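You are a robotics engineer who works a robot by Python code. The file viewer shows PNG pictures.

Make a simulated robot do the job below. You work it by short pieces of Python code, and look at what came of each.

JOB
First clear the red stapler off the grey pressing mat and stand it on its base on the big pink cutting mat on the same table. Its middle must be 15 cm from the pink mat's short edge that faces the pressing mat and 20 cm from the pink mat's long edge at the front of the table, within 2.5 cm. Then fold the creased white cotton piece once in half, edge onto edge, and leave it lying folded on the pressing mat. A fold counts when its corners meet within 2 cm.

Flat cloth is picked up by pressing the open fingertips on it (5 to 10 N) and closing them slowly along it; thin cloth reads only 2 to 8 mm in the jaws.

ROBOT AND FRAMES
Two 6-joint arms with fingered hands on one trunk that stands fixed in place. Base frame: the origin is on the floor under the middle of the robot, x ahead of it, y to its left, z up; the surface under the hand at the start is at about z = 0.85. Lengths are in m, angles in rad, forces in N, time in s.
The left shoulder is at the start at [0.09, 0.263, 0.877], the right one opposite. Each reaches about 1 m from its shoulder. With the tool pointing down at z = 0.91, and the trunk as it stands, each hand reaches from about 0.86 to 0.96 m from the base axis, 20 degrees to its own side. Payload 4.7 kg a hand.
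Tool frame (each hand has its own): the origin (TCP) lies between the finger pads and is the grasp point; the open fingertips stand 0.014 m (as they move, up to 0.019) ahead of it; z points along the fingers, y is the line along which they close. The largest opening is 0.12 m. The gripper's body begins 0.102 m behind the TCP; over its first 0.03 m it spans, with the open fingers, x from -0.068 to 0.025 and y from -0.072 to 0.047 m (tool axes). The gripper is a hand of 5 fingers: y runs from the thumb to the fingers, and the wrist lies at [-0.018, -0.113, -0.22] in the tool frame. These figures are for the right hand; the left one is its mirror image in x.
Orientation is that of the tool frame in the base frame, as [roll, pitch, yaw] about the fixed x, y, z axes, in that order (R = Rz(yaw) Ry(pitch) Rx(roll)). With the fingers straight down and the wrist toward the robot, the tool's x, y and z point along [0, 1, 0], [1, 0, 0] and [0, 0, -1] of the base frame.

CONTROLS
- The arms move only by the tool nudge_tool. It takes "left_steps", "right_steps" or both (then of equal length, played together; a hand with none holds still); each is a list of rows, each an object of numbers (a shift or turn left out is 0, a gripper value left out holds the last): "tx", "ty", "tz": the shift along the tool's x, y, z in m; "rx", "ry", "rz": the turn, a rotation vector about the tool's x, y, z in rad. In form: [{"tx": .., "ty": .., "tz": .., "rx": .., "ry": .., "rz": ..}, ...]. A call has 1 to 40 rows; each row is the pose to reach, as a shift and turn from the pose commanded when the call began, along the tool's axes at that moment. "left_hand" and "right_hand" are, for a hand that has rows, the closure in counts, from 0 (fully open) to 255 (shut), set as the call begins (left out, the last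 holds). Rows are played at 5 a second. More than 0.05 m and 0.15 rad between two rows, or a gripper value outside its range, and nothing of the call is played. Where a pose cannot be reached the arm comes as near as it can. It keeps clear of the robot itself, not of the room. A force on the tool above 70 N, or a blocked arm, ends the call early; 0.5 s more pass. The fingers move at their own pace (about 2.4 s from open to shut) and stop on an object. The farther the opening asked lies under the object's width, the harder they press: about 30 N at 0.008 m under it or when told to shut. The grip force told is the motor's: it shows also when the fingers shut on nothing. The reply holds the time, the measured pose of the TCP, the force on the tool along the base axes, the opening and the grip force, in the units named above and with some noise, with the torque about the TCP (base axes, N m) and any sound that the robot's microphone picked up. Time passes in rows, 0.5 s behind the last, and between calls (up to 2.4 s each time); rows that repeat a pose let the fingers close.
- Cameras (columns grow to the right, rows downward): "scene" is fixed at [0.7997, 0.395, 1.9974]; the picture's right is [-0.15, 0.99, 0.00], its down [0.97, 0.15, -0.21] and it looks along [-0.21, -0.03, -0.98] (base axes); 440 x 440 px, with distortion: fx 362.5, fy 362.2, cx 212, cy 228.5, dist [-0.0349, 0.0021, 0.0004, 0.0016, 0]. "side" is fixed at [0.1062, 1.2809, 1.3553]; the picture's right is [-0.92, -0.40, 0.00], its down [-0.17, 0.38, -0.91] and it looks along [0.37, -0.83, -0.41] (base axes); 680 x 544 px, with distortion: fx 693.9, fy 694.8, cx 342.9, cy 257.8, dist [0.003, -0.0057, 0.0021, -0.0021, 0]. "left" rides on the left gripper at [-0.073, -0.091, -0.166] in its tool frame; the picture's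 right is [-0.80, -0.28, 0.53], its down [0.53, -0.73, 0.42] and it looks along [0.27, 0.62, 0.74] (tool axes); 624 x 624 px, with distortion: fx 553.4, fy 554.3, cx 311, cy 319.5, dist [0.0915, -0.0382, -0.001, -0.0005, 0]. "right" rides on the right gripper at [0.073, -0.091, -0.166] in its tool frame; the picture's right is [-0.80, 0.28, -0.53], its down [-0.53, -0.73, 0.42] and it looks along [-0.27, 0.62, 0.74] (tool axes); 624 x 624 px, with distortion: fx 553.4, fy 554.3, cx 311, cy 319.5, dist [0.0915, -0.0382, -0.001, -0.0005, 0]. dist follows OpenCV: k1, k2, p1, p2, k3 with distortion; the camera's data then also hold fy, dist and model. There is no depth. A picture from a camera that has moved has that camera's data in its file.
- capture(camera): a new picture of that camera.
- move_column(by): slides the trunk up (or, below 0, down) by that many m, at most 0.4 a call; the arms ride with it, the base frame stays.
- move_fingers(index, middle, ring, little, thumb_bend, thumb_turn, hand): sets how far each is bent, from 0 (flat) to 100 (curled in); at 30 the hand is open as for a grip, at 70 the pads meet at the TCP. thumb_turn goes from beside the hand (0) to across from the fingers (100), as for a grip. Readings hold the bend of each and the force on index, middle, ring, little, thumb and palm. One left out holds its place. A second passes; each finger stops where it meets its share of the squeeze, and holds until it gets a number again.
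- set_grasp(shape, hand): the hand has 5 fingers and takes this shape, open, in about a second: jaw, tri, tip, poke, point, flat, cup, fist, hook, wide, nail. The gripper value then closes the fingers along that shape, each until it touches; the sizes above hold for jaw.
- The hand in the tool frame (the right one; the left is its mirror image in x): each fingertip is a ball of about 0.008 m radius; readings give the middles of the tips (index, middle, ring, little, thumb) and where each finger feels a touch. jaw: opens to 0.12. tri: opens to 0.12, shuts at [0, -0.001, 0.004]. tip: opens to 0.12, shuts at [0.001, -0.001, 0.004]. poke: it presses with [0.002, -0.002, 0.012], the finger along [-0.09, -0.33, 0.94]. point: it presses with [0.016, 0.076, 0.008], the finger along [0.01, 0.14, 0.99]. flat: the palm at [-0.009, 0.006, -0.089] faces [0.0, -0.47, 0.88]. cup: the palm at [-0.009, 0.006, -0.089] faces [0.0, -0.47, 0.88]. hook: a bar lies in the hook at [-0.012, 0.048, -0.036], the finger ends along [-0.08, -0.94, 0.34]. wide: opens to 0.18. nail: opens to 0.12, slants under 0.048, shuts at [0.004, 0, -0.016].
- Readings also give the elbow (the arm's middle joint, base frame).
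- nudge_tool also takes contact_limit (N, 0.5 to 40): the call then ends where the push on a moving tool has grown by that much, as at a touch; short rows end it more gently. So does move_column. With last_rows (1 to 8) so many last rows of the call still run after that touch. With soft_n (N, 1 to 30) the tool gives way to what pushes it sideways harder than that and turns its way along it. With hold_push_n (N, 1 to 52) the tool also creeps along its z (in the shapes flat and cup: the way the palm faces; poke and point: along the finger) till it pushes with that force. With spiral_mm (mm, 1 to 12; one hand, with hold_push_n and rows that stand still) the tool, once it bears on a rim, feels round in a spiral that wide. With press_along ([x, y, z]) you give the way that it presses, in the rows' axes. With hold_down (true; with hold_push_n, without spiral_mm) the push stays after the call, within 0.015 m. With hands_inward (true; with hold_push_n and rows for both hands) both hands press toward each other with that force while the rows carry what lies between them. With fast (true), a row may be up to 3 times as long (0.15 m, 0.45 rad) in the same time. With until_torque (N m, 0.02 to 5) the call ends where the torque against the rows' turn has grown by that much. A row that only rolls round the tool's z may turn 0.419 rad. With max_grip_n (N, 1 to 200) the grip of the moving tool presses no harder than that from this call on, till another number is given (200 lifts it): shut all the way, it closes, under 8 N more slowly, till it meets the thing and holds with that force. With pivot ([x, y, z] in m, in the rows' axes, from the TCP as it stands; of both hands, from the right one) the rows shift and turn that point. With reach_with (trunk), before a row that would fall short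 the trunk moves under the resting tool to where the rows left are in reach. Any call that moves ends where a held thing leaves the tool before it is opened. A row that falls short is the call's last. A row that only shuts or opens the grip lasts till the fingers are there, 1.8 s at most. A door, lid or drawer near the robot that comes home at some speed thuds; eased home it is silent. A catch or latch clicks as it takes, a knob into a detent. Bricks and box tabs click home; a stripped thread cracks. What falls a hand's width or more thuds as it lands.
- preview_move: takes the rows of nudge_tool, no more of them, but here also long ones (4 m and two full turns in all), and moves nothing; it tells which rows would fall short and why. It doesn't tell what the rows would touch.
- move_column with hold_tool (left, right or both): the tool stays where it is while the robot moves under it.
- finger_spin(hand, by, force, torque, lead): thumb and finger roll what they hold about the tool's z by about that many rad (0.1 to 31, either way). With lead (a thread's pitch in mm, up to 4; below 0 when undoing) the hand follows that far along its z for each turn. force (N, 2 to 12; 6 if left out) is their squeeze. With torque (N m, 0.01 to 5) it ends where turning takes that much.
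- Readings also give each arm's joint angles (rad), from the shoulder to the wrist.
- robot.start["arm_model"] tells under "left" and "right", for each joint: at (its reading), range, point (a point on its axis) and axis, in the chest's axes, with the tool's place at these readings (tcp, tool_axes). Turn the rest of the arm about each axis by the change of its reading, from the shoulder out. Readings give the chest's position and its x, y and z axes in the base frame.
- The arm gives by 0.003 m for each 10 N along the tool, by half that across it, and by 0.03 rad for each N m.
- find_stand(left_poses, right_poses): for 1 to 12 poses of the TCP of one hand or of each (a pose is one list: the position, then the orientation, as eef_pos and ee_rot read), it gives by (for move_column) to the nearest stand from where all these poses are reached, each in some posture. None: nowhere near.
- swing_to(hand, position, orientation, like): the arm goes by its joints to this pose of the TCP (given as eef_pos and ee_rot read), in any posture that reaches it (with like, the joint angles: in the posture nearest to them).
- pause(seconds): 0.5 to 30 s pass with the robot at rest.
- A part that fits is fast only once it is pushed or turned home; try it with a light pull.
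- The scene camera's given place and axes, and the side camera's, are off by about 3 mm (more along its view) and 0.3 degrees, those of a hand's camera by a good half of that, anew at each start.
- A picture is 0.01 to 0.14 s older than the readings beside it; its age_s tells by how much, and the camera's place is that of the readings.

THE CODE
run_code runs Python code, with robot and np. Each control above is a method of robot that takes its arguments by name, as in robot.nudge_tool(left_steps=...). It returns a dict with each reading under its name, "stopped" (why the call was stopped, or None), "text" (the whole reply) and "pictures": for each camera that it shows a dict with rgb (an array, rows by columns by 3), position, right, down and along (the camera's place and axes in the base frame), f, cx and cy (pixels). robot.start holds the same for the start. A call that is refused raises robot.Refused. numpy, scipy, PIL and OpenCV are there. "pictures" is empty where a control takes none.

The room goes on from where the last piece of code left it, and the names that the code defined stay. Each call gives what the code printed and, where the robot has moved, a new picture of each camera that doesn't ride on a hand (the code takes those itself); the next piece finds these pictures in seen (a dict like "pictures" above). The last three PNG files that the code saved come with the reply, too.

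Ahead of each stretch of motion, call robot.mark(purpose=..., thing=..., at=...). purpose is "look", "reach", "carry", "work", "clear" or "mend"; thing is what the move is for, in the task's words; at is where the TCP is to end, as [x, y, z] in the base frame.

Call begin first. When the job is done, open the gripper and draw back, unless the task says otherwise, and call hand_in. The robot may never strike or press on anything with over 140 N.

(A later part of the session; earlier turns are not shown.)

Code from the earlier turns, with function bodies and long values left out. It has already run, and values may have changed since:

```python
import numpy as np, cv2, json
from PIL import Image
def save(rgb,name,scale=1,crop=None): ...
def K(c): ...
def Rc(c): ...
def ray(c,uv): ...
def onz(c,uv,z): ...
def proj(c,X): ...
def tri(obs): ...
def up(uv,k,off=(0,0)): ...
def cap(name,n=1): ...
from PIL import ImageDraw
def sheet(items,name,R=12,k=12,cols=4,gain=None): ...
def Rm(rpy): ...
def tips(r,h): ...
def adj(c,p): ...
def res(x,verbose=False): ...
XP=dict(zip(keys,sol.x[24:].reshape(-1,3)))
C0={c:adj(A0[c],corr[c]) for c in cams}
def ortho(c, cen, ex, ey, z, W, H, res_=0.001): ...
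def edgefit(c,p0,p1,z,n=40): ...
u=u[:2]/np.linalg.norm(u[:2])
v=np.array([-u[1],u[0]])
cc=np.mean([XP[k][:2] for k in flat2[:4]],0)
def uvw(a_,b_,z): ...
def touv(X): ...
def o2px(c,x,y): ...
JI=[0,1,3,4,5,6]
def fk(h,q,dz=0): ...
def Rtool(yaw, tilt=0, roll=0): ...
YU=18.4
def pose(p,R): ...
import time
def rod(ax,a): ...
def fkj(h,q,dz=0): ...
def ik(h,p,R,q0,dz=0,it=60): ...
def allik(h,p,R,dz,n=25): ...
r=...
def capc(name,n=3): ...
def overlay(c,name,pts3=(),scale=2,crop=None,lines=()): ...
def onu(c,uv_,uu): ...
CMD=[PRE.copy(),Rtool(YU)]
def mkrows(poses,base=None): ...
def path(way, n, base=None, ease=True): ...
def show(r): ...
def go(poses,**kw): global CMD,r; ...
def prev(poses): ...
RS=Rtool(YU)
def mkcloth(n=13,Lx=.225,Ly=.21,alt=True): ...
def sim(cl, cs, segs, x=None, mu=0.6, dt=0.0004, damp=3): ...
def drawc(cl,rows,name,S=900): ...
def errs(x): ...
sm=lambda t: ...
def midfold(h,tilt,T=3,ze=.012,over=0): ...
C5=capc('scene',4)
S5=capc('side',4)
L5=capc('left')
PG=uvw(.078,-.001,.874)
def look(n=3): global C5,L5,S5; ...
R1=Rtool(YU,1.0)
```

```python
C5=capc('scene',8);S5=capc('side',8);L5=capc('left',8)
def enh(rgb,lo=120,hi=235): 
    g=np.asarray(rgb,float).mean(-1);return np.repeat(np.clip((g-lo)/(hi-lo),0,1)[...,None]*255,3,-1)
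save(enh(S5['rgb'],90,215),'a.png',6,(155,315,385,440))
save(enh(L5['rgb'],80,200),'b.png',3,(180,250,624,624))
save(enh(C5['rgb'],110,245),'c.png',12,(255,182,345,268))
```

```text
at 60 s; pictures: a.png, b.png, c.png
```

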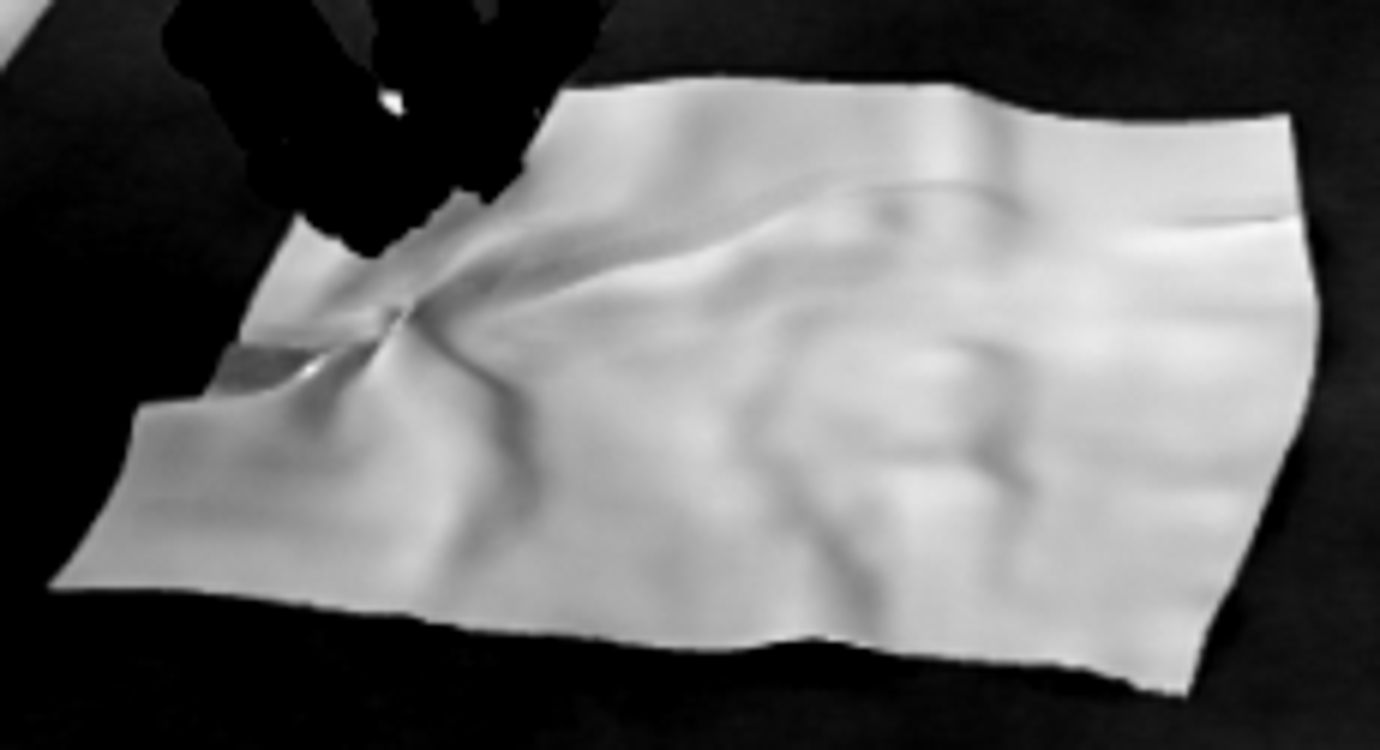

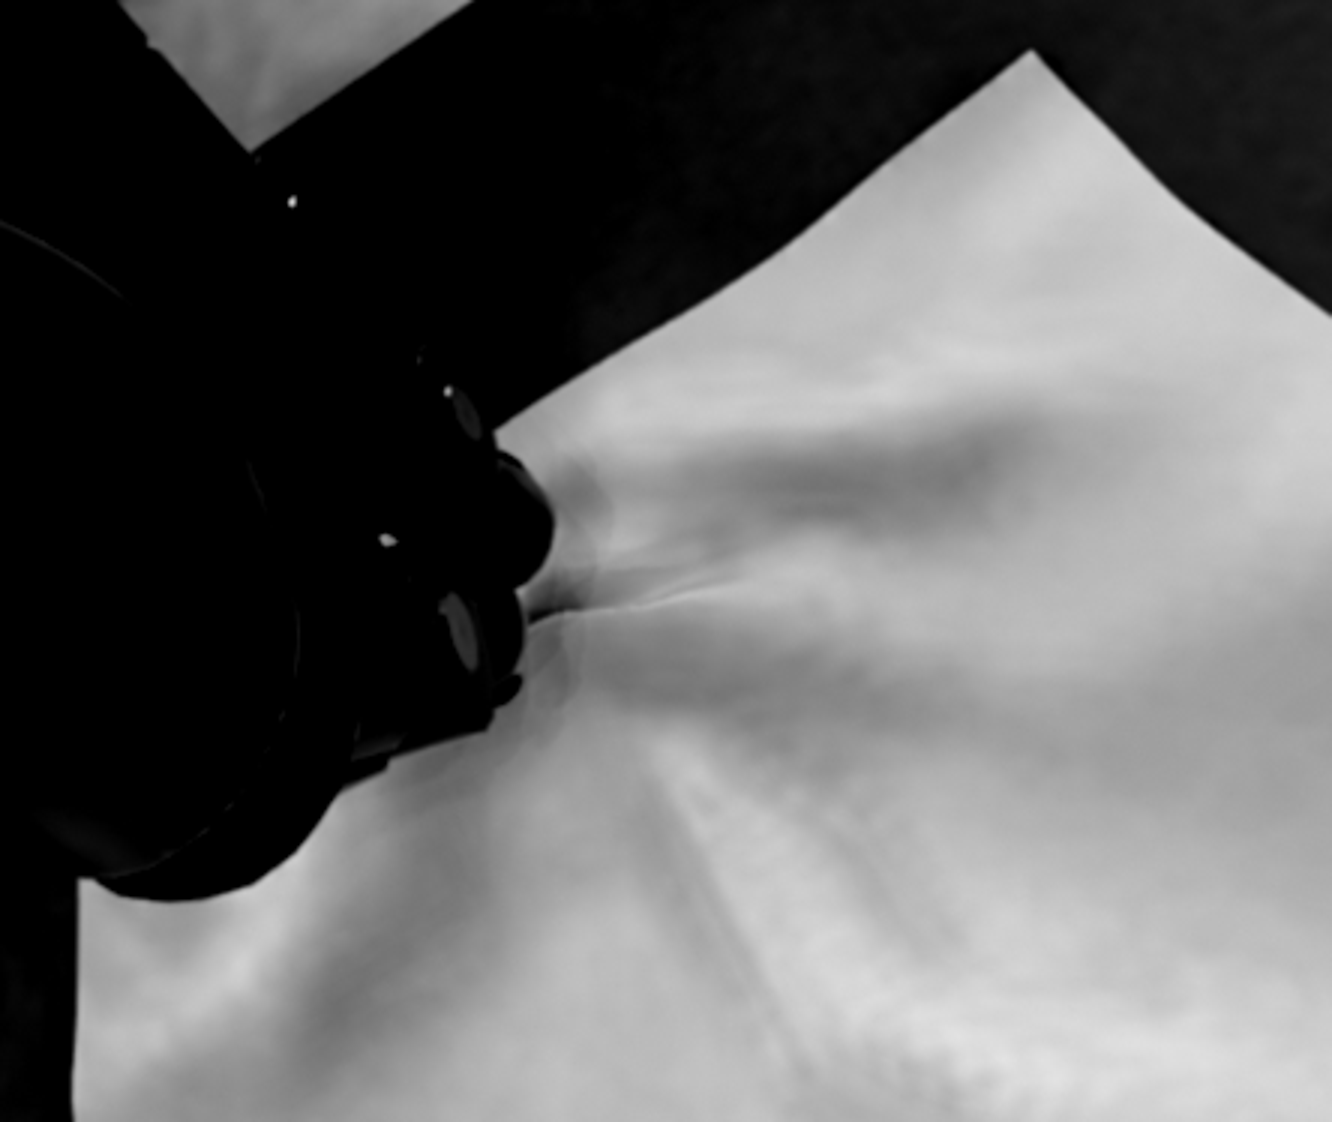

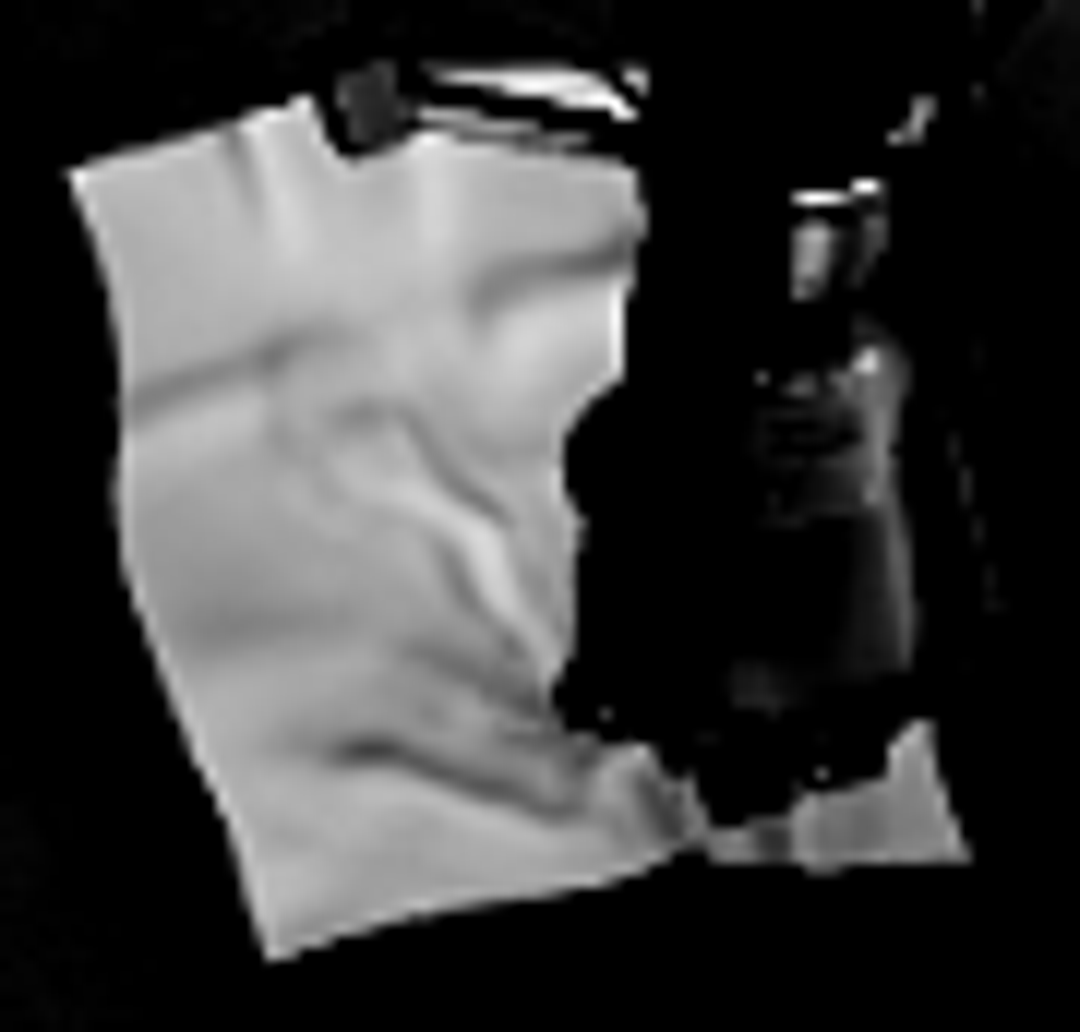

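```python
Sold=S5
S6=capc('side',4);C6=capc('scene',4)
print(S6['read'].get('t'),Sold['read'].get('t'))
a_=enh(Sold['rgb'],90,215)[315:440,155:385];b_=enh(S6['rgb'],90,215)[315:440,155:385]
save(np.vstack([b_,np.clip(128+3*(b_-a_),0,255)]),'a.png',5)
import shutil,importlib.util,os
print([ (x,shutil.which(x)) for x in('gcc','cc','clang','tcc')],importlib.util.find_spec('numba'),os.cpu_count())
```

```text
None None
[('gcc', None), ('cc', None), ('clang', None), ('tcc', None)] None 2
at 63 s; pictures: a.png
```

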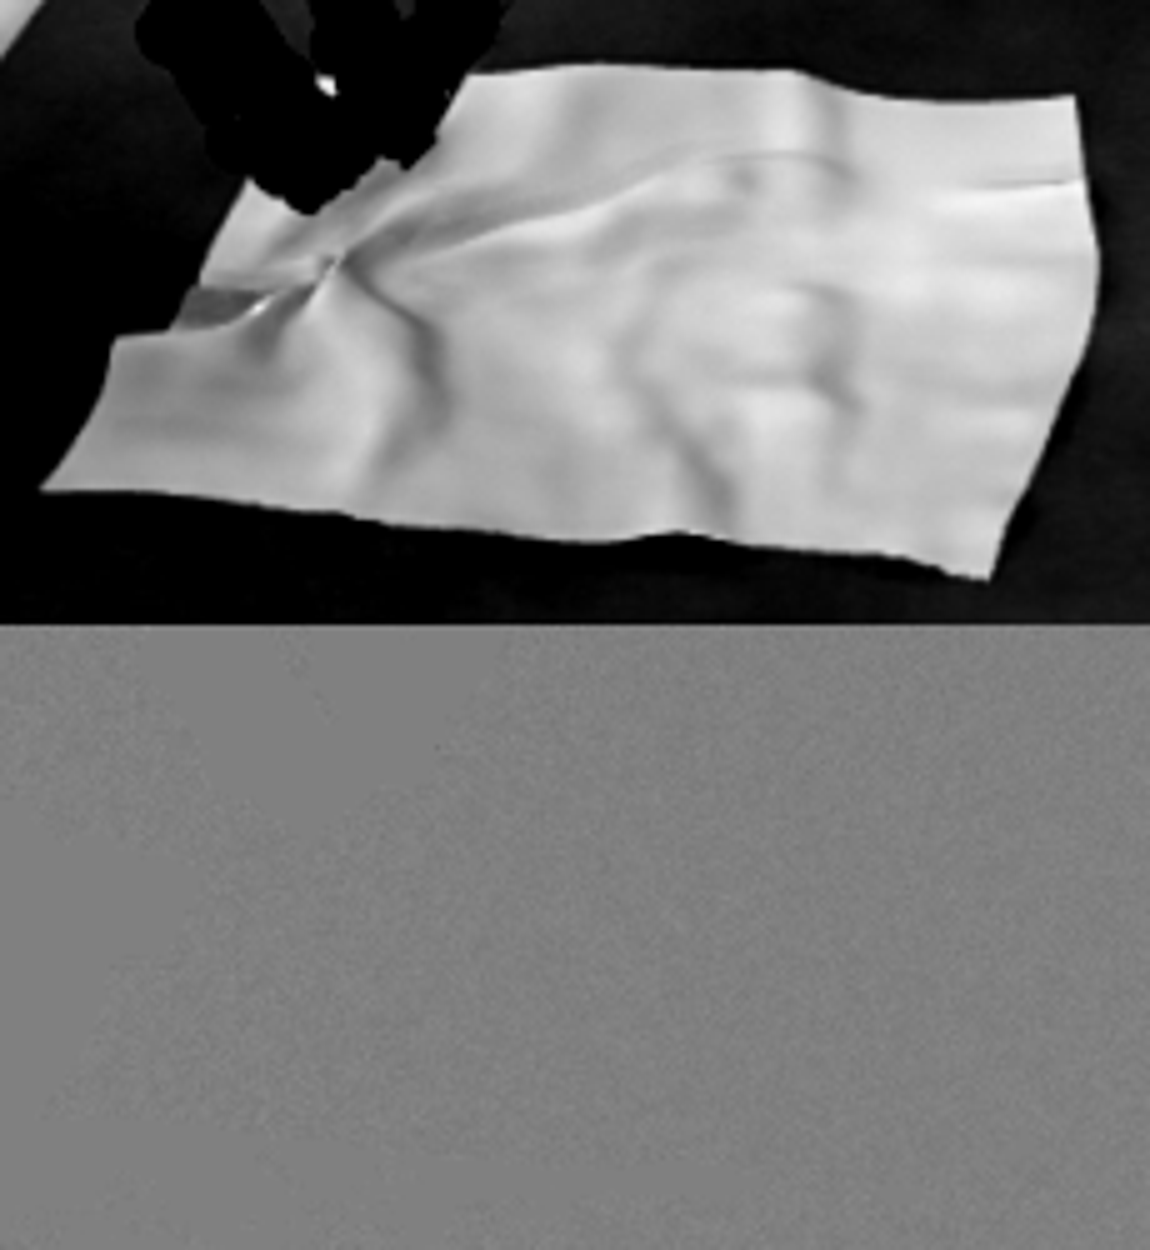

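```python
src=r'''
import numpy as np, scipy.sparse as sp
from scipy.spatial import cKDTree
from PIL import Image, ImageDraw
def cr(a,b): return np.stack([a[:,1]*b[:,2]-a[:,2]*b[:,1],a[:,2]*b[:,0]-a[:,0]*b[:,2],a[:,0]*b[:,1]-a[:,1]*b[:,0]],1)
def dot(a,b): return np.einsum('ij,ij->i',a,b)
def scat(idx,val,N): return np.stack([np.bincount(idx,val[:,k],N) for k in range(3)],1)
class Cloth:
    def __init__(s,n=19,c=.012,mu=.6,muc=.5,Lx=.228,Ly=.21,seed=0,yield_=None):
        s.n=n;s.mu=mu;s.muc=muc;s.y=yield_
        X=np.array([[x,y,0] for x in np.linspace(-Lx/2,Lx/2,n) for y in np.linspace(-Ly/2,Ly/2,n)]);I=s.I;F=[]
        for i in range(n-1):
            for j in range(n-1):
                if (i+j)%2: F+=[(I(i,j),I(i+1,j),I(i,j+1)),(I(i+1,j),I(i+1,j+1),I(i,j+1))]
                else: F+=[(I(i,j),I(i+1,j),I(i+1,j+1)),(I(i,j),I(i+1,j+1),I(i,j+1))]
        E={}
        for f in F:
            for k in range(3):
                a,b=f[k],f[(k+1)%3];E.setdefault((min(a,b),max(a,b)),[]).append((a,b,f[(k+2)%3]))
        s.H=np.array([(o[0][2],o[1][2],o[0][0],o[0][1]) for o in E.values() if len(o)==2])
        Ed=np.array(list(E));m=len(Ed);s.N=n*n
        s.D=sp.csr_matrix((np.r_[np.ones(m),-np.ones(m)],(np.r_[np.arange(m),np.arange(m)],np.r_[Ed[:,0],Ed[:,1]])),shape=(m,s.N));s.Dt=s.D.T.tocsr()
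        s.X=X;s.F=np.array(F);s.L=np.linalg.norm(s.D@X,axis=1);s.h=Lx/(n-1)
        A=Lx*Ly/(n-1)**2;e2=((X[s.H[:,3]]-X[s.H[:,2]])**2).sum(1)
        s.kb=9.81*c**3/A*e2/A
        s.soft=np.where(s.L>1.2*s.h,.01,1.);s.th0=np.zeros(len(s.H))
        rg=np.random.default_rng(seed);s.x=X.copy();s.x[:,2]=rg.uniform(0,.001,s.N);s.v=np.zeros_like(X);s.k=0;s.cen0=X[s.F].mean(1)
        s.S=sp.vstack([sp.identity(s.N),abs(s.D)*.5]).tocsr();s.St=s.S.T.tocsr()
    def I(s,i,j): return i*s.n+j
    def near(s,p): return int(np.argmin(((s.x-p)**2).sum(1)))
    def slow(s,dt,caps):
        x=s.x;v=s.v;N=s.N;H=s.H
        x1,x2,x3,x4=x[H[:,0]],x[H[:,1]],x[H[:,2]],x[H[:,3]]
        e=x4-x3;le=np.sqrt(dot(e,e));N1=cr(x1-x3,x1-x4);N2=cr(x2-x4,x2-x3);a1=dot(N1,N1)+1e-12;a2=dot(N2,N2)+1e-12
        th=np.arctan2(dot(cr(N1,N2),e)/le,dot(N1,N2));N1/=a1[:,None];N2/=a2[:,None]
        if s.y is not None: s.th0=np.clip(s.th0,th-s.y,th+s.y)
        U=[le[:,None]*N1,le[:,None]*N2,(dot(x1-x4,e)/le)[:,None]*N1+(dot(x2-x4,e)/le)[:,None]*N2,-(dot(x1-x3,e)/le)[:,None]*N1-(dot(x2-x3,e)/le)[:,None]*N2]
        f=(s.kb*(th-s.th0))[:,None];v+=dt*scat(H.T.ravel(),np.concatenate([f*q for q in U]),N)
        if s.k%20==0:
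            pr=cKDTree(x).sparse_distance_matrix(cKDTree(x[s.F].mean(1)),s.h*.8+.005,output_type='ndarray');i,j=pr['i'],pr['j']
            ok=((s.X[i]-s.cen0[j])**2).sum(1)>(1.5*s.h)**2;s.pi,s.pf=i[ok],s.F[j[ok]]
        if len(s.pi):
            i,T=s.pi,s.pf;a=x[T[:,0]];e1=x[T[:,1]]-a;e2=x[T[:,2]]-a;w=x[i]-a;nn=cr(e1,e2);A2=dot(nn,nn)+1e-14
            b1=dot(cr(w,e2),nn)/A2;b2=dot(cr(e1,w),nn)/A2;nn/=np.sqrt(A2)[:,None];d=dot(w,nn)
            ok=(b1>-.1)&(b2>-.1)&(b1+b2<1.1)&(abs(d)<.003)
            if ok.any():
                i,T,d,nn=i[ok],T[ok],d[ok],nn[ok];B=np.c_[1-b1[ok]-b2[ok],b1[ok],b2[ok]];nn*=np.sign(d)[:,None];d=abs(d)
                cnt=np.bincount(i,minlength=N)[i]
                for _ in range(2):
                    vr=v[i]-np.einsum('ij,ijk->ik',B,v[T]);vn=dot(vr,nn);jn=np.maximum(0,-vn+.15*(.0025-d)/dt)
                    vt=vr-vn[:,None]*nn;lt=np.sqrt(dot(vt,vt))+1e-9;J=(jn[:,None]*nn-vt*np.minimum(1,s.muc*jn/lt)[:,None])*(.35/cnt)[:,None]
                    v+=scat(np.r_[i,T.T.ravel()],np.concatenate([J]+[-J*B[:,k:k+1] for k in range(3)]),N)
        if caps is not None:
            P=s.S@x
            for a,b,rad,vel in caps:
                ab=b-a;t=np.clip((P-a)@ab/(ab@ab),0,1);w=P-a-t[:,None]*ab;d=np.sqrt(dot(w,w));k=np.nonzero(d<rad+.001)[0]
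                if len(k):
                    Sk=s.S[k];nn=w[k]/d[k,None];vr=Sk@v-vel;vn=dot(vr,nn);jn=np.maximum(0,-vn+np.minimum(.1,.1*(rad+.0005-d[k])/dt))
                    vt=vr-vn[:,None]*nn;lt=np.sqrt(dot(vt,vt))+1e-9;v+=.5*(Sk.T@(jn[:,None]*nn-vt*np.minimum(1,.8*jn/lt)[:,None]))
    def run(s,T,idx=None,fn=None,capf=None,dt=4e-4):
        ns=int(T/dt/4)*4;ks=.4/dt**2;x=s.x;v=s.v
        for k in range(ns):
            if k%4==0:
                caps=None
                if capf:
                    c1=capf((k+4)/ns);c0=capf(k/ns) if k==0 else cp;cp=c1
                    caps=[(a,b,rad,(a1-a)/(4*dt)) for (a,b,rad),(a1,_,_) in zip(c0,c1)]
                if idx is not None: vk=(fn((k+4)/ns)-x[idx])/(4*dt);v[idx]=vk
                s.slow(4*dt,caps);v*=1-4*dt*4
            d=s.D@(x+.35*dt*v);l=np.sqrt(dot(d,d));g=1-s.L/l;g=np.where(g<0,g*s.soft,g*np.maximum(s.soft,.05))
            v-=dt*ks*(s.Dt@(g[:,None]*d));v[:,2]-=9.81*dt
            jn=np.maximum(0,-(x[:,2]/dt+v[:,2]));v[:,2]+=jn;vt=np.hypot(v[:,0],v[:,1])+1e-12;v[:,:2]*=np.maximum(0,1-s.mu*jn/vt)[:,None]
            if idx is not None: v[idx]=vk
            x+=dt*v;s.k+=1
        return x.copy()
    def errs(s): n=s.n;return [round(float(100*np.linalg.norm(s.x[s.I(n-1,j)]-s.x[s.I(0,j)])),1) for j in(0,n-1)]
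def draw(cl,rows,name,W=280,S=900,view=0):
    im=Image.new('RGB',(W*max(map(len,rows)),W*len(rows)),(90,90,90));d=ImageDraw.Draw(im)
    if view==0: M=np.array([[0,-1,0],[-1,0,0],[0,0,1.]])
    else: M=np.array([[-1,0,0],[0,.5,-.866],[0,.866,.5]])
    for ri,row in enumerate(rows):
        for b,x in enumerate(row):
            T=x[cl.F];nn=cr(T[:,1]-T[:,0],T[:,2]-T[:,0]);nn/=np.linalg.norm(nn,axis=1,keepdims=True);Q=T@M.T;li=abs(nn@np.array([.4,.3,.866]));sd=nn@M[2]
            for f in np.argsort(Q[...,2].mean(1)):
                g=int(110+140*li[f]);d.polygon([(W*b+W/2+p[0]*S,W*ri+W/2+p[1]*S) for p in Q[f]],fill=(g,g,g) if sd[f]>0 else (g,int(g*.7),int(g*.4)))
            for k,col in((0,'blue'),(cl.n-1,'blue'),(cl.N-cl.n,'red'),(cl.N-1,'red')):
                p=M@x[k];X_,Y_=W*b+W/2+p[0]*S,W*ri+W/2+p[1]*S;d.ellipse([X_-3,Y_-3,X_+3,Y_+3],fill=col)
    im.save(name)
'''
open('cs.py','w').write(src);exec(src)
from scipy.interpolate import PchipInterpolator
def curve(pts):
    pts=np.array(pts,float);d=np.r_[0,np.cumsum(np.linalg.norm(np.diff(pts[:,:3],axis=0),axis=1)+1e-4)];f=PchipInterpolator(d/d[-1],pts);return lambda t:f(sm(min(t,1)))
def Ry(a): a=np.radians(a);return np.array([[np.cos(a),0,-np.sin(a)],[0,1,0],[np.sin(a),0,np.cos(a)]])
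def carry(c,idx,pts,T):
    x0=c.x[idx].copy();p0=x0[0].copy();f=curve([np.r_[p0,0]]+pts)
    def fn(t): q=f(t);return (x0-p0)@Ry(q[3]).T+q[:3]
    return c.run(T,idx,fn)
t0=time.time();rows=[]
for cb in(.008,.014):
    row=[]
    for h in(.025,.05,.085):
        c=Cloth(19,cb);idx=[c.I(18,9),c.I(17,9),c.I(18,10),c.I(17,10)]
        carry(c,idx,[[.10,0,h*.7,80],[.06,0,h,110],[-.05,0,h,130],[-.10,0,.025,140],[-.114,0,.014,140]],2.5);row.append(c.x.copy());c.run(.5);row.append(c.x.copy());print(cb,h,c.errs(),time.time()-t0)
    rows.append(row)
draw(c,rows,'a.png',W=250)
```

```text
0.008 0.025 [6.8, 8.3] 8.698426008224487
0.008 0.05 [6.8, 10.2] 18.134523153305054
0.008 0.085 [10.2, 10.1] 27.148589611053467
0.014 0.025 [0.3, 0.3] 35.37164640426636
0.014 0.05 [0.2, 0.2] 43.59804677963257
0.014 0.085 [0.5, 0.7] 51.34417533874512
at 63 s; pictures: a.png
```

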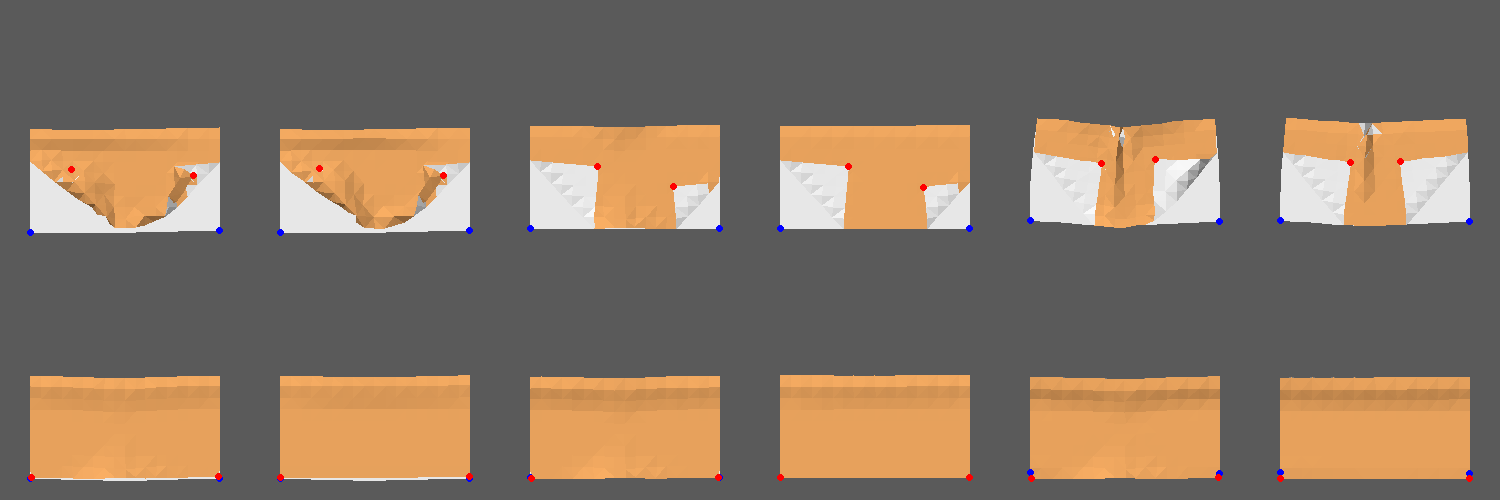

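```python
for nme,p1,p2 in(('pleat',(178.3,382.3),(323.3,254.7)),('farL',(163,412.5),(336,253.5)),('foot',(195,371.5),(313,252))):
    X,e=tri([(S6,p1),(C6,p2)]);print(nme,touv(X),e)
def handcaps(p,tilt,o,shape='jaw'):
    R=Ry(tilt);ph=np.radians(42-o*330);out=[]
    fing=[(-.007,1),(.0135,1),(0,-1)] if shape=='jaw' else [(0,1),(0,-1)]
    for xx,sg in fing:
        a=np.array([sg*(o/2+.008),xx,-.005]);b=a+.045*np.array([sg*np.sin(ph),0,np.cos(ph)])
        out.append((p+R@a,p+R@b,.008))
    return out
def ridgefold(cb,o=.055,tilt=30,h=.06,ue=-.07,ze=.022,yl=None,shape='tip',seed=0,relmove=0,inset=0):
    c=Cloth(19,cb,seed=seed,yield_=yl);sn=[];sp_=o+.016
    i1=18-inset;i0=i1-int(round(sp_/c.h));o=(i1-i0)*c.h-.016
    idx=[c.I(i0,9),c.I(i1,9)];x0=c.x[idx].copy();x0[:,2]=0;p=np.r_[x0[:,0].mean(),0,.0145]
    fn=lambda t:x0+np.array([[1,0,0],[-1,0,0]])*(o-.003)/2*t
    sn.append(c.run(.8,idx,fn,lambda t:handcaps(p,0,o*(1-t)+.003*t,shape)))
    idx=[c.I(i0+1,9),c.I(i1-1,9)];x0=c.x[idx]-p;f=curve([np.r_[p,0],[p[0]-.006,0,h*.7,tilt*.1],[.04,0,h,tilt*.4],[ue+.04,0,h*.9,tilt*.9],[ue,0,ze,tilt]])
    for a_,b_ in((0,.35),(.35,.6),(.6,1)):
        g=lambda t:f(a_+(b_-a_)*t)
        sn.append(c.run(2.2*(b_-a_),idx,lambda t:g(t)[:3]+x0@Ry(g(t)[3]).T,lambda t:handcaps(g(t)[:3],g(t)[3],.004,shape)))
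    pe=f(1)[:3]
    sn.append(c.run(.6,None,None,lambda t:handcaps(pe+t*np.array([relmove,0,.012]),tilt,.004+.04*t,shape)))
    c.run(.4,None,None,lambda t:handcaps(pe+[relmove,0,.012]+t*np.array([-.02,0,.06]),tilt,.044,shape));sn.append(c.run(.4))
    return c,sn
rows=[];t0=time.time()
for cb,tilt in((.014,0),(.014,35),(.02,0),(.02,35)):
    c,sn=ridgefold(cb,tilt=tilt);rows.append(sn);print(cb,tilt,c.errs(),time.time()-t0)
draw(c,rows,'a.png',W=250,view=1);draw(c,rows,'b.png',W=250)
```

```text
pleat [0.1214 0.0505 0.8732] [0.0023, 0.0023]
farL [0.1246 0.0955 0.8624] [0.0009, 0.0009]
foot [0.1084 0.0216 0.8706] [0.0011, 0.0011]
0.014 0 [14.8, 4.4] 8.706514835357666
0.014 35 [10.1, 11.8] 17.017205476760864
0.02 0 [2.5, 2.5] 24.23910903930664
0.02 35 [10.1, 9.8] 31.463701248168945
at 63 s; pictures: a.png, b.png
```

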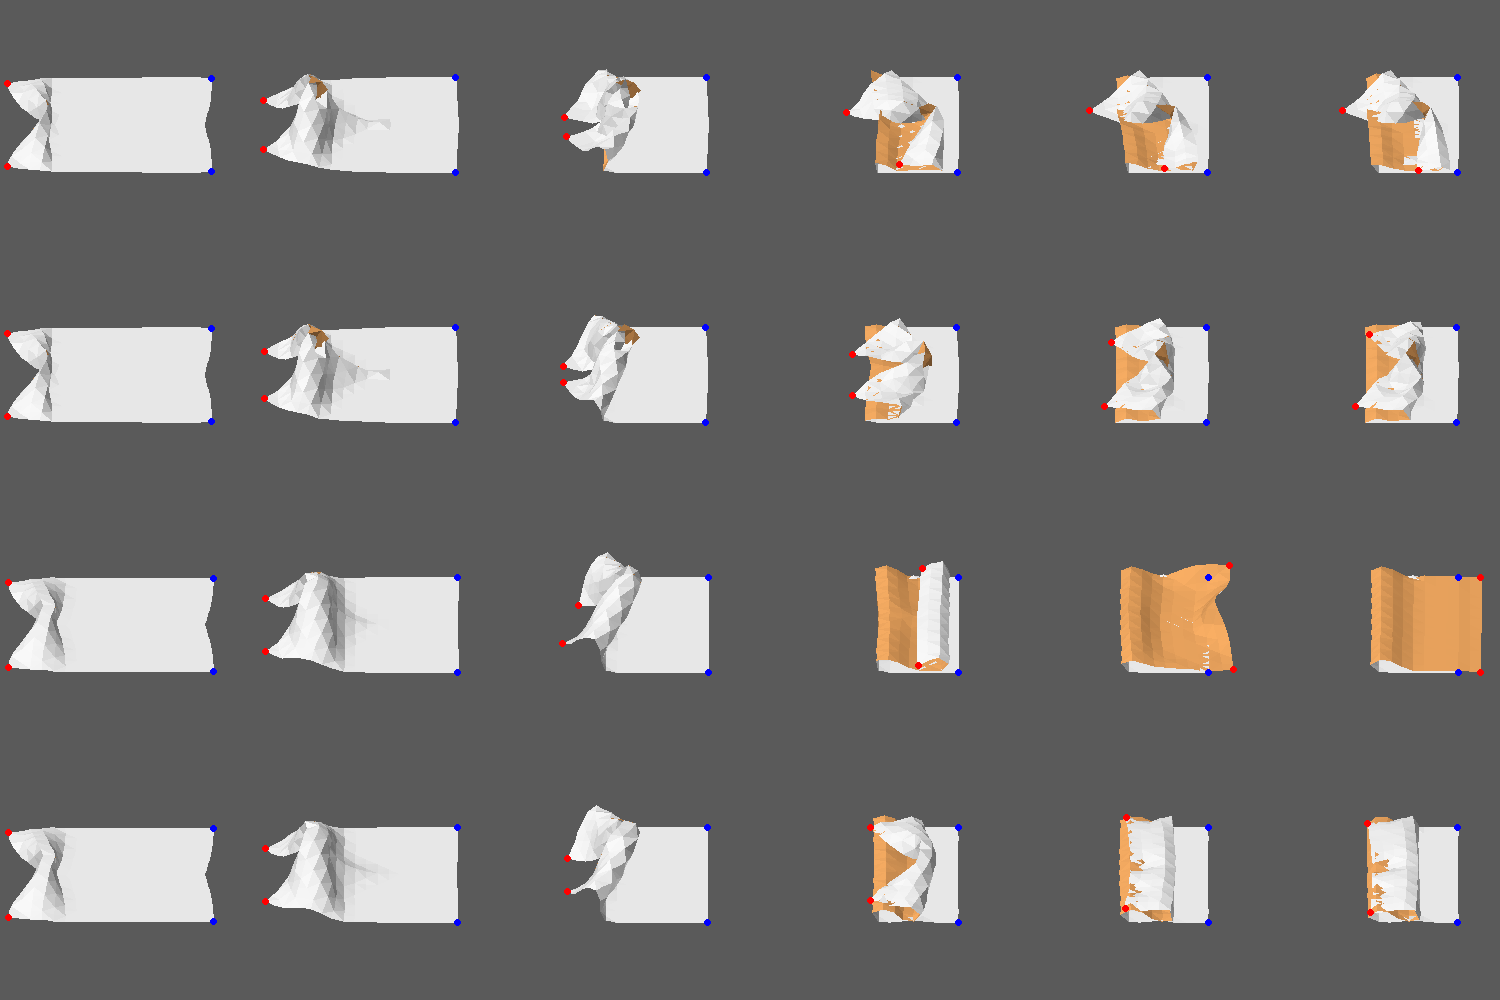

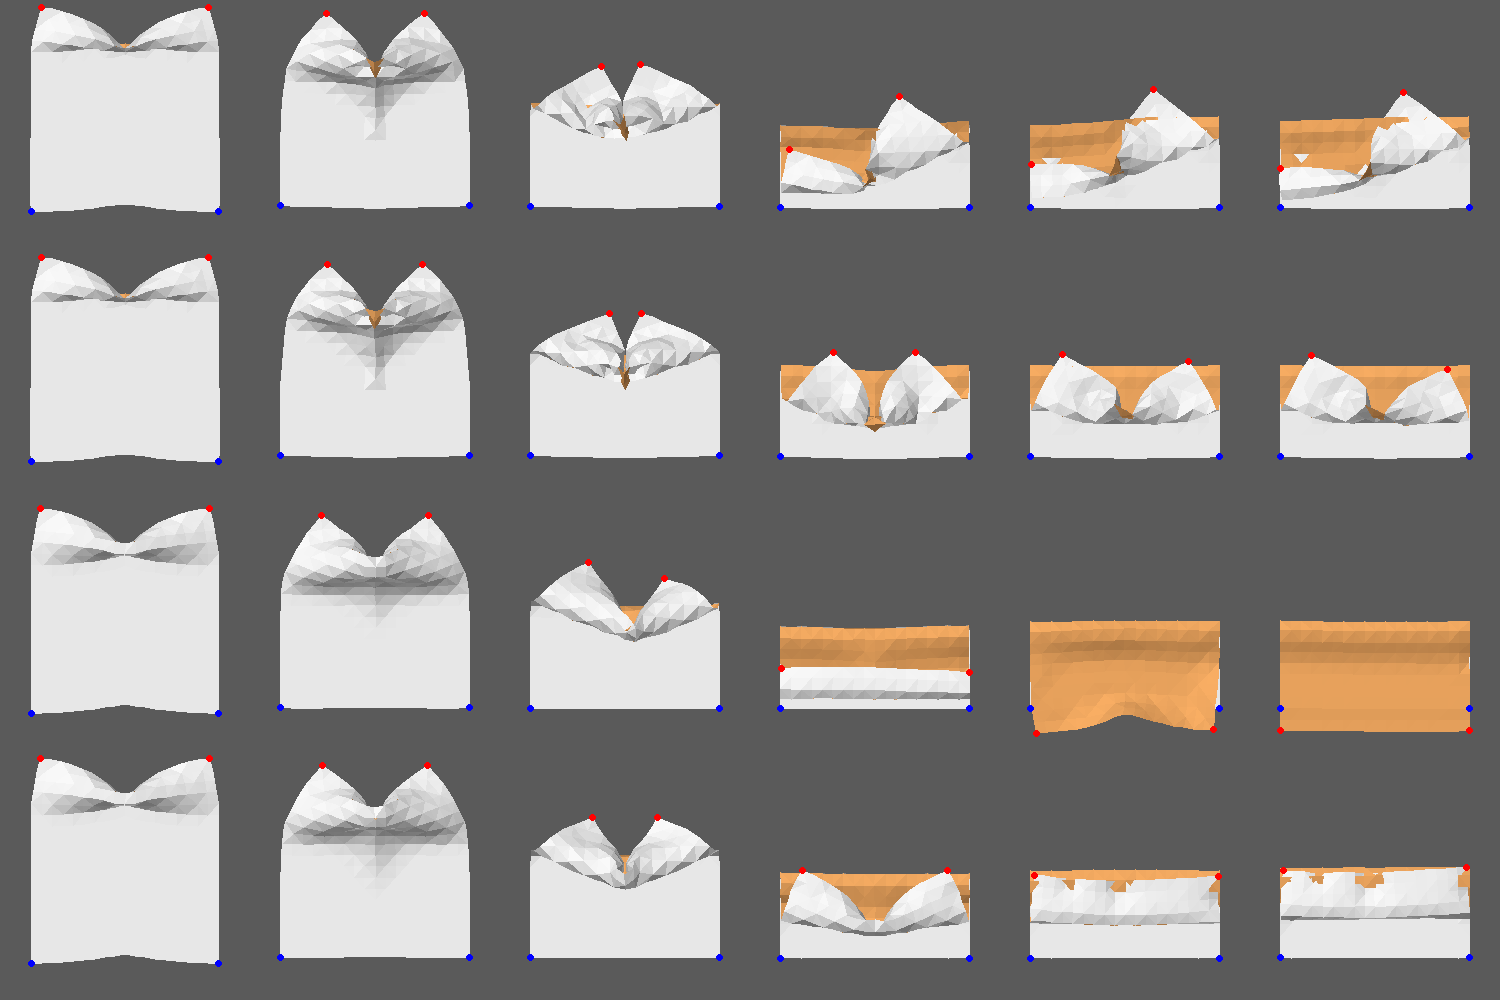

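```python
def handcapsV(p,roll,o):
    R=Ry(roll);ph=np.radians(42-o*330);out=[]
    for sg in(1,-1):
        a=np.array([0,sg*(o/2+.008),-.005]);b=a+.045*np.array([0,sg*np.sin(ph),np.cos(ph)]);out.append((p+R@a,p+R@b,.008))
    return out
def vfold(cb,k=3,r0=0,r1=50,h=.07,ue=-.10,ze=.025,yl=None):
    c=Cloth(19,cb,yield_=yl);sn=[];hy=.21/18;o=2*k*hy-.016
    idx=[c.I(17,9-k),c.I(17,9+k)];x0=c.x[idx].copy();x0[:,2]=0;p=np.r_[x0[:,0].mean(),0,.0145]
    sn.append(c.run(.8,idx,lambda t:x0+np.array([[0,1,0],[0,-1,0]])*(o-.003)/2*t,lambda t:handcapsV(p,r0,o*(1-t)+.003*t)))
    idx=[c.I(17,9-k+1),c.I(17,9+k-1),c.I(18,9-k+1),c.I(18,9+k-1)];x0=c.x[idx]-p
    f=curve([np.r_[p,r0],[p[0]-.006,0,h*.6,r0+(r1-r0)*.3],[.05,0,h,r0+(r1-r0)*.6],[ue+.05,0,h*.9,r1],[ue,0,ze,r1]])
    for a_,b_ in ((0,.35),(.35,.6),(.6,1)):
        g=lambda t:f(a_+(b_-a_)*t)
        sn.append(c.run(2.2*(b_-a_),idx,lambda t:g(t)[:3]+x0@Ry(g(t)[3]-r0).T,lambda t:handcapsV(g(t)[:3],g(t)[3],.004)))
    pe=f(1)[:3]
    sn.append(c.run(.6,None,None,lambda t:handcapsV(pe,r1,.004+.04*t)))
    c.run(.4,None,None,lambda t:handcapsV(pe+t*np.array([-.04,0,.05]),r1,.044));sn.append(c.run(.4))
    return c,sn
rows=[];t0=time.time()
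for cb,r0,r1 in((.014,0,50),(.014,-40,50),(.02,0,50),(.02,-40,50)):
    c,sn=vfold(cb,r0=r0,r1=r1);rows.append(sn);print(cb,r0,r1,c.errs(),time.time()-t0)
draw(c,rows,'a.png',W=250)
row=[]
for cb in(.008,.011,.014,.02,.028):
    c=Cloth(19,cb);idx=[c.I(13,9),c.I(17,8),c.I(17,10)];x0=c.x[idx].copy();x0[:,2]=0
    x=c.run(1,idx,lambda t:x0+np.array([[.019,0,0],[-.008,0,0],[-.008,0,0]])*t);row.append(x)
    print(cb,'edge z mm',(x[[c.I(i,18) for i in range(6,19)],2]*1000).round().tolist(),'corner',x[c.I(18,18)],x[c.I(0,18)],x[c.I(0,9)])
draw(c,[row],'b.png',W=280,view=1)
```

```text
0.014 0 50 [2.7, 2.0] 10.515810489654541
0.014 -40 50 [1.6, 2.6] 19.933111429214478
0.02 0 50 [2.5, 2.5] 29.787752151489258
0.02 -40 50 [2.2, 1.5] 40.975353479385376
0.008 edge z mm [0.0, -0.0, 0.0, 0.0, 0.0, 0.0, 0.0, 0.0, 0.0, 0.0, 0.0, 0.0, 0.0] corner [0.1203 0.1032 0.    ] [-0.1073  0.1039 -0.    ] [-0.0981 -0.0003  0.    ]
0.011 edge z mm [0.0, 0.0, 0.0, 0.0, 0.0, 0.0, 0.0, 0.0, 0.0, 0.0, 0.0, 0.0, 0.0] corner [0.1216 0.1018 0.    ] [-0.1064  0.1039 -0.    ] [-0.0981 -0.0004  0.    ]
0.014 edge z mm [0.0, 0.0, 0.0, 0.0, 0.0, 0.0, 0.0, 0.0, 0.0, 0.0, 0.0, 0.0, 0.0] corner [0.1212 0.1021 0.    ] [-0.1068  0.1045  0.    ] [-0.0983  0.0003  0.    ]
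0.02 edge z mm [0.0, 0.0, 0.0, 0.0, -0.0, -0.0, 0.0, 0.0, 0.0, 0.0, 0.0, -0.0, 0.0] corner [0.1209 0.102  0.    ] [-0.1072  0.104   0.    ] [-0.0986 -0.0002  0.    ]
0.028 edge z mm [0.0, 0.0, 0.0, 0.0, 0.0, -0.0, -0.0, 0.0, 0.0, 0.0, 0.0, 0.0, 0.0] corner [0.1221 0.1017 0.    ] [-0.106   0.1042 -0.    ] [-0.0989 -0.0002  0.    ]
at 63 s; pictures: a.png, b.png
```

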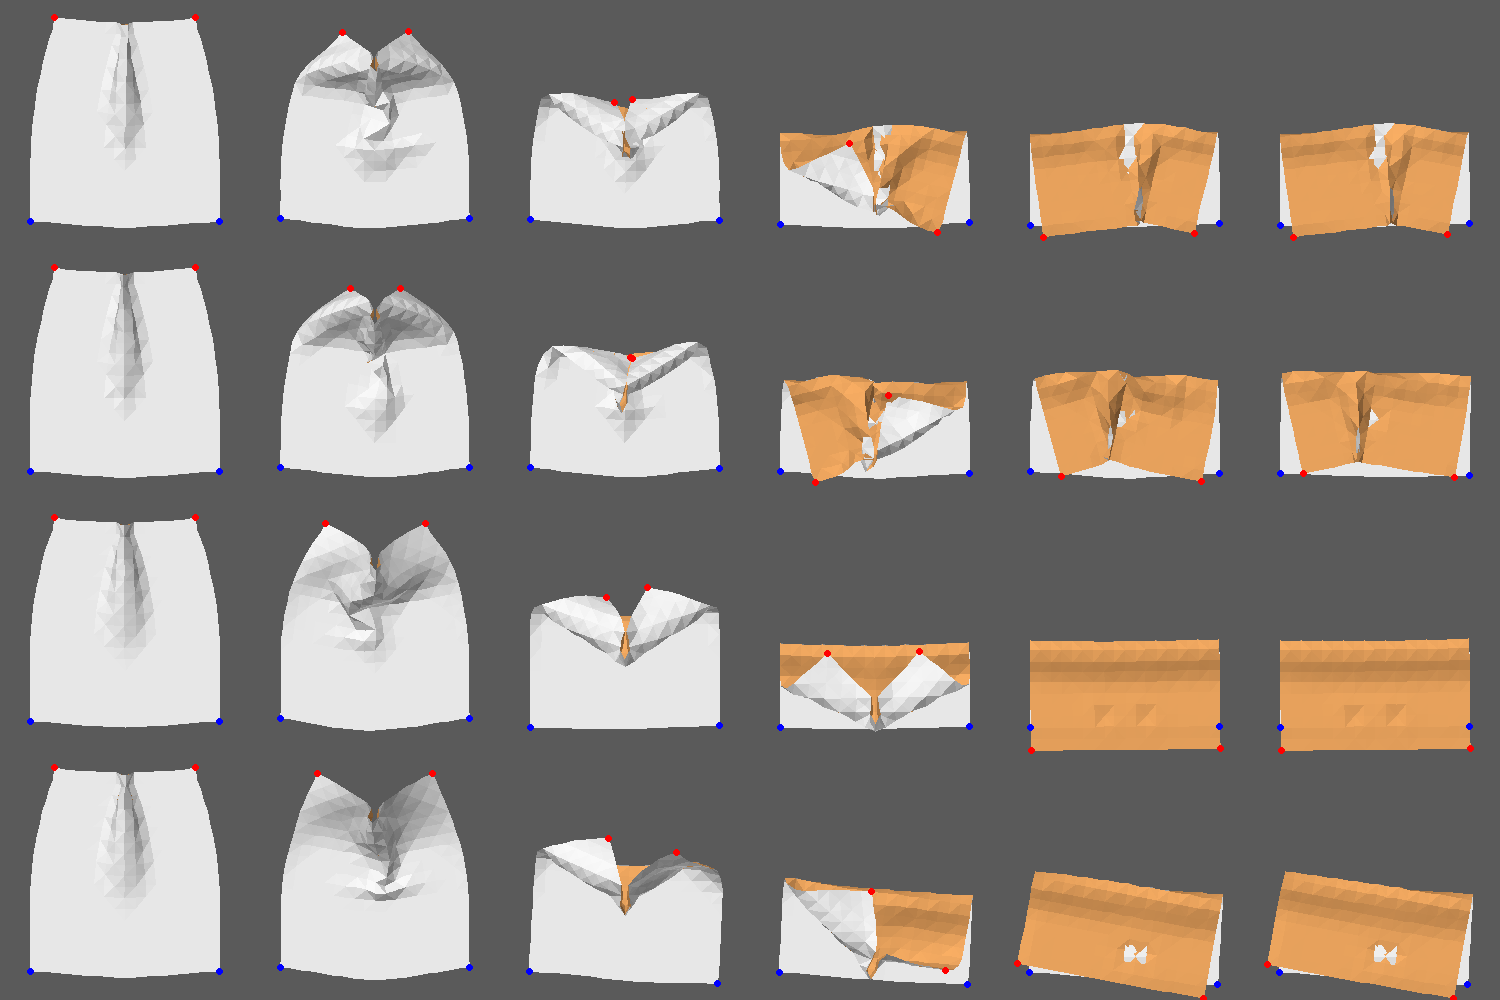

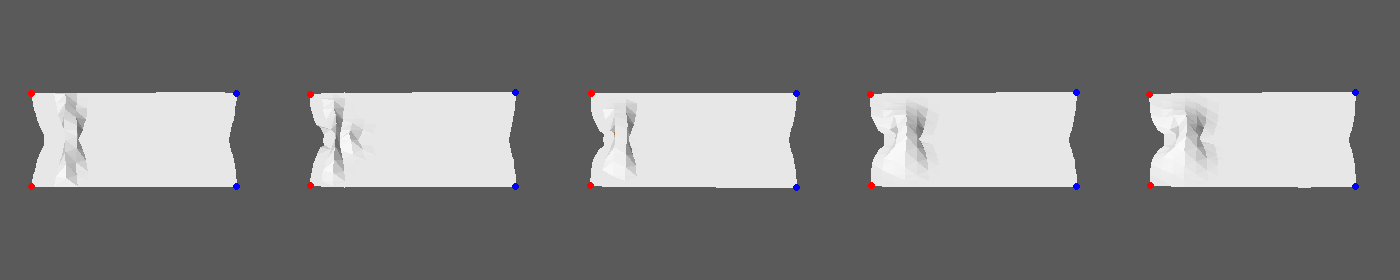

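```python
def pxuv(c,p,z): return touv(onz(c,p,z))
print('mat corners',[pxuv(C0['scene'],p,.861).round(4) for p in((220.3,169),(241,294.3),(371.6,273.9),(341.9,152.4))])
print('table corner',touv(XP['table_c']),'table left edge',pxuv(C0['scene'],up((1075,625),3),.85),pxuv(C0['scene'],up((1165,735),3),.85))
for k,ps in (('scene',[(260.7,196.2),(277.3,262.2),(336,253.5)]),('side',[(370,334.2),(353.2,431),(163,412.5)])):
    print([pxuv({'scene':C6,'side':S6}[k],p,.8625).round(4) for p in ps])
qn=np.array(r['left_joint angles'])
def chain(lst,dz,q=None):
    q=qn if q is None else q
    for nme,p,R in lst:
        q,e,P,sv=ik('left',p,R,q,dz);print('  ',nme,q[JI].round(2),round(e,4),'elb',P[3].round(2),'wr',P[5].round(2),round(sv,3))
for dz in(.53,.4):
    print('dz',dz,'left edge')
    chain([('drag0',uvw(.01,.05,.877),Rtool(YU)),('drag1',uvw(-.05,.165,.877),Rtool(YU)),('turn',uvw(-.05,.18,.92),Rtool(60,-10)),('p-20',uvw(-.05,.195,.865),Rtool(YU+90,-20)),('p-30',uvw(-.05,.195,.865),Rtool(YU+90,-30)),('p-45',uvw(-.05,.195,.865),Rtool(YU+90,-45)),('mid',uvw(-.05,.11,.94),Rtool(YU+90,5)),('e20',uvw(-.05,.01,.885),Rtool(YU+90,20)),('e35',uvw(-.05,.01,.885),Rtool(YU+90,35)),('e45',uvw(-.05,.01,.885),Rtool(YU+90,45))],dz)
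    print('dz',dz,'near edge')
    chain([('drag1',uvw(-.18,-.105,.877),Rtool(YU)),('p30',uvw(-.22,-.105,.865),Rtool(YU,30)),('p45',uvw(-.22,-.105,.865),Rtool(YU,45)),('mid',uvw(-.11,-.105,.94),Rtool(YU,0)),('e-30',uvw(-.02,-.105,.885),Rtool(YU,-30))],dz)
```

```text
mat corners [array([-0.2156, -0.2184,  0.861 ]), array([ 0.2012, -0.2248,  0.861 ]), array([0.2072, 0.1926, 0.861 ]), array([-0.2087,  0.1989,  0.861 ])]
table corner [-0.2961  0.0634  0.8494] table left edge [-0.0116  0.2088  0.85  ] [0.1241 0.2749 0.85  ]
[array([-0.1   , -0.1039,  0.8625]), array([ 0.1219, -0.0941,  0.8625]), array([0.1254, 0.0958, 0.8625])]
[array([-0.1031, -0.1051,  0.8625]), array([-0.098 ,  0.107 ,  0.8625]), array([0.1236, 0.0954, 0.8625])]
dz 0.53 left edge
   drag0 [-0.18  1.01  1.61  0.76 -0.81  0.41] 0.0 elb [0.04 0.63 1.16] wr [0.36 0.66 1.1 ] 0.067
   drag1 [-0.4   1.17  1.47  1.12 -0.52  0.18] 0.0 elb [-0.01  0.66  1.24] wr [0.27 0.75 1.1 ] 0.04
   turn [-0.32  1.25  1.58  0.82 -1.03  1.14] 0.0001 elb [0.02 0.67 1.26] wr [0.32 0.73 1.16] 0.079
   p-20 [-0.11  1.1   1.29  0.84 -1.37  1.67] 0.0 elb [0.07 0.65 1.2 ] wr [0.36 0.77 1.11] 0.09
   p-30 [-0.09  1.12  1.16  1.07 -1.31  1.51] 0.0 elb [0.08 0.65 1.21] wr [0.35 0.81 1.11] 0.077
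   p-45 [ 0.    1.12  0.85  1.35 -1.33  1.19] 0.0 elb [0.11 0.65 1.21] wr [0.33 0.87 1.1 ] 0.056
   mid [-0.02  0.93  1.77  0.24 -1.95  1.87] 0.0 elb [0.1  0.61 1.14] wr [0.42 0.59 1.15] 0.085
   e20 [ 0.09  0.47  1.7  -0.55 -2.01  1.62] 0.0036 elb [0.14 0.46 1.02] wr [0.47 0.45 1.05] 0.103
   e35 [ 0.11  0.35  1.57 -0.93 -1.94  1.58] 0.0 elb [0.15 0.41 1.  ] wr [0.48 0.41 1.  ] 0.121
   e45 [ 0.12  0.29  1.45 -1.14 -1.89  1.62] 0.0 elb [0.16 0.39 0.99] wr [0.49 0.4  0.96] 0.115
dz 0.53 near edge
   drag1 [-0.48  0.69  2.26  0.25 -1.14  0.68] 0.0 elb [-0.09  0.53  1.09] wr [0.23 0.46 1.1 ] 0.086
   p30 [-0.76  0.38  2.14 -0.56 -0.35  1.02] 0.0 elb [-0.21  0.4   1.09] wr [0.1  0.41 1.  ] 0.039
   p45 [-0.77  0.29  1.96 -2.07 -0.29  2.43] 0.0001 elb [-0.22  0.36  1.08] wr [0.07 0.41 0.94] 0.025
   mid [-0.3   0.87  2.26  0.41 -1.27  0.79] 0.0 elb [-0.01  0.59  1.13] wr [0.29 0.48 1.16] 0.078
   e-30 [ 0.17  0.74  1.62  0.7  -1.66  0.4 ] 0.0 elb [0.17 0.55 1.09] wr [0.5  0.55 1.13] 0.111
dz 0.4 left edge
   drag0 [-0.27  1.35  1.82  0.91 -0.82  0.67] 0.0 elb [0.04 0.69 1.17] wr [0.36 0.66 1.1 ] 0.065
   drag1 [-0.72  1.65  1.68  1.18 -0.27  0.62] 0.0001 elb [0.02 0.69 1.3 ] wr [0.27 0.75 1.1 ] 0.019
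   turn [-0.69  1.83  1.72  1.17 -0.7   1.43] 0.0 elb [0.07 0.69 1.36] wr [0.32 0.73 1.16] 0.018
   p-20 [-0.23  1.4   1.5   1.13 -1.4   1.81] 0.0 elb [0.05 0.69 1.19] wr [0.36 0.77 1.11] 0.069
   p-30 [-0.23  1.42  1.37  1.35 -1.33  1.65] 0.0 elb [0.05 0.69 1.2 ] wr [0.35 0.81 1.11] 0.066
   p-45 [-0.17  1.37  1.13  1.61 -1.37  1.36] 0.0 elb [0.07 0.69 1.18] wr [0.33 0.87 1.1 ] 0.06
   mid [ 0.01  1.23  1.94  0.6  -2.01  2.02] 0.0293 elb [0.11 0.67 1.12] wr [0.42 0.59 1.15] 0.063
   e20 [ 0.18  0.61  1.99 -0.53 -2.01  1.41] 0.108 elb [0.18 0.51 0.92] wr [0.47 0.44 1.06] 0.085
   e35 [ 0.16  0.46  1.88 -0.96 -2.01  1.26] 0.0489 elb [0.18 0.46 0.89] wr [0.48 0.41 1.  ] 0.107
   e45 [ 0.15  0.38  1.8  -1.18 -2.01  1.25] 0.0118 elb [0.17 0.43 0.88] wr [0.49 0.4  0.96] 0.122
dz 0.4 near edge
   drag1 [-0.46  1.13  2.51  0.42 -1.3   1.09] 0.0107 elb [-0.04  0.65  1.1 ] wr [0.23 0.46 1.09] 0.054
   p30 [-0.82  0.64  2.51 -0.41 -0.71  1.06] 0.0 elb [-0.22  0.49  1.03] wr [0.1  0.41 1.  ] 0.061
   p45 [-0.87  0.46  2.36 -1.09 -0.4   1.54] 0.0001 elb [-0.25  0.42  1.01] wr [0.07 0.41 0.94] 0.031
   mid [-0.27  1.37  2.46  0.65 -1.28  1.2 ] 0.0 elb [0.04 0.69 1.18] wr [0.29 0.48 1.16] 0.044
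   e-30 [ 0.25  0.94  1.81  0.94 -1.84  0.58] 0.0 elb [0.19 0.61 1.03] wr [0.5  0.55 1.13] 0.092
at 63 s; pictures: none, as the robot has not moved
```

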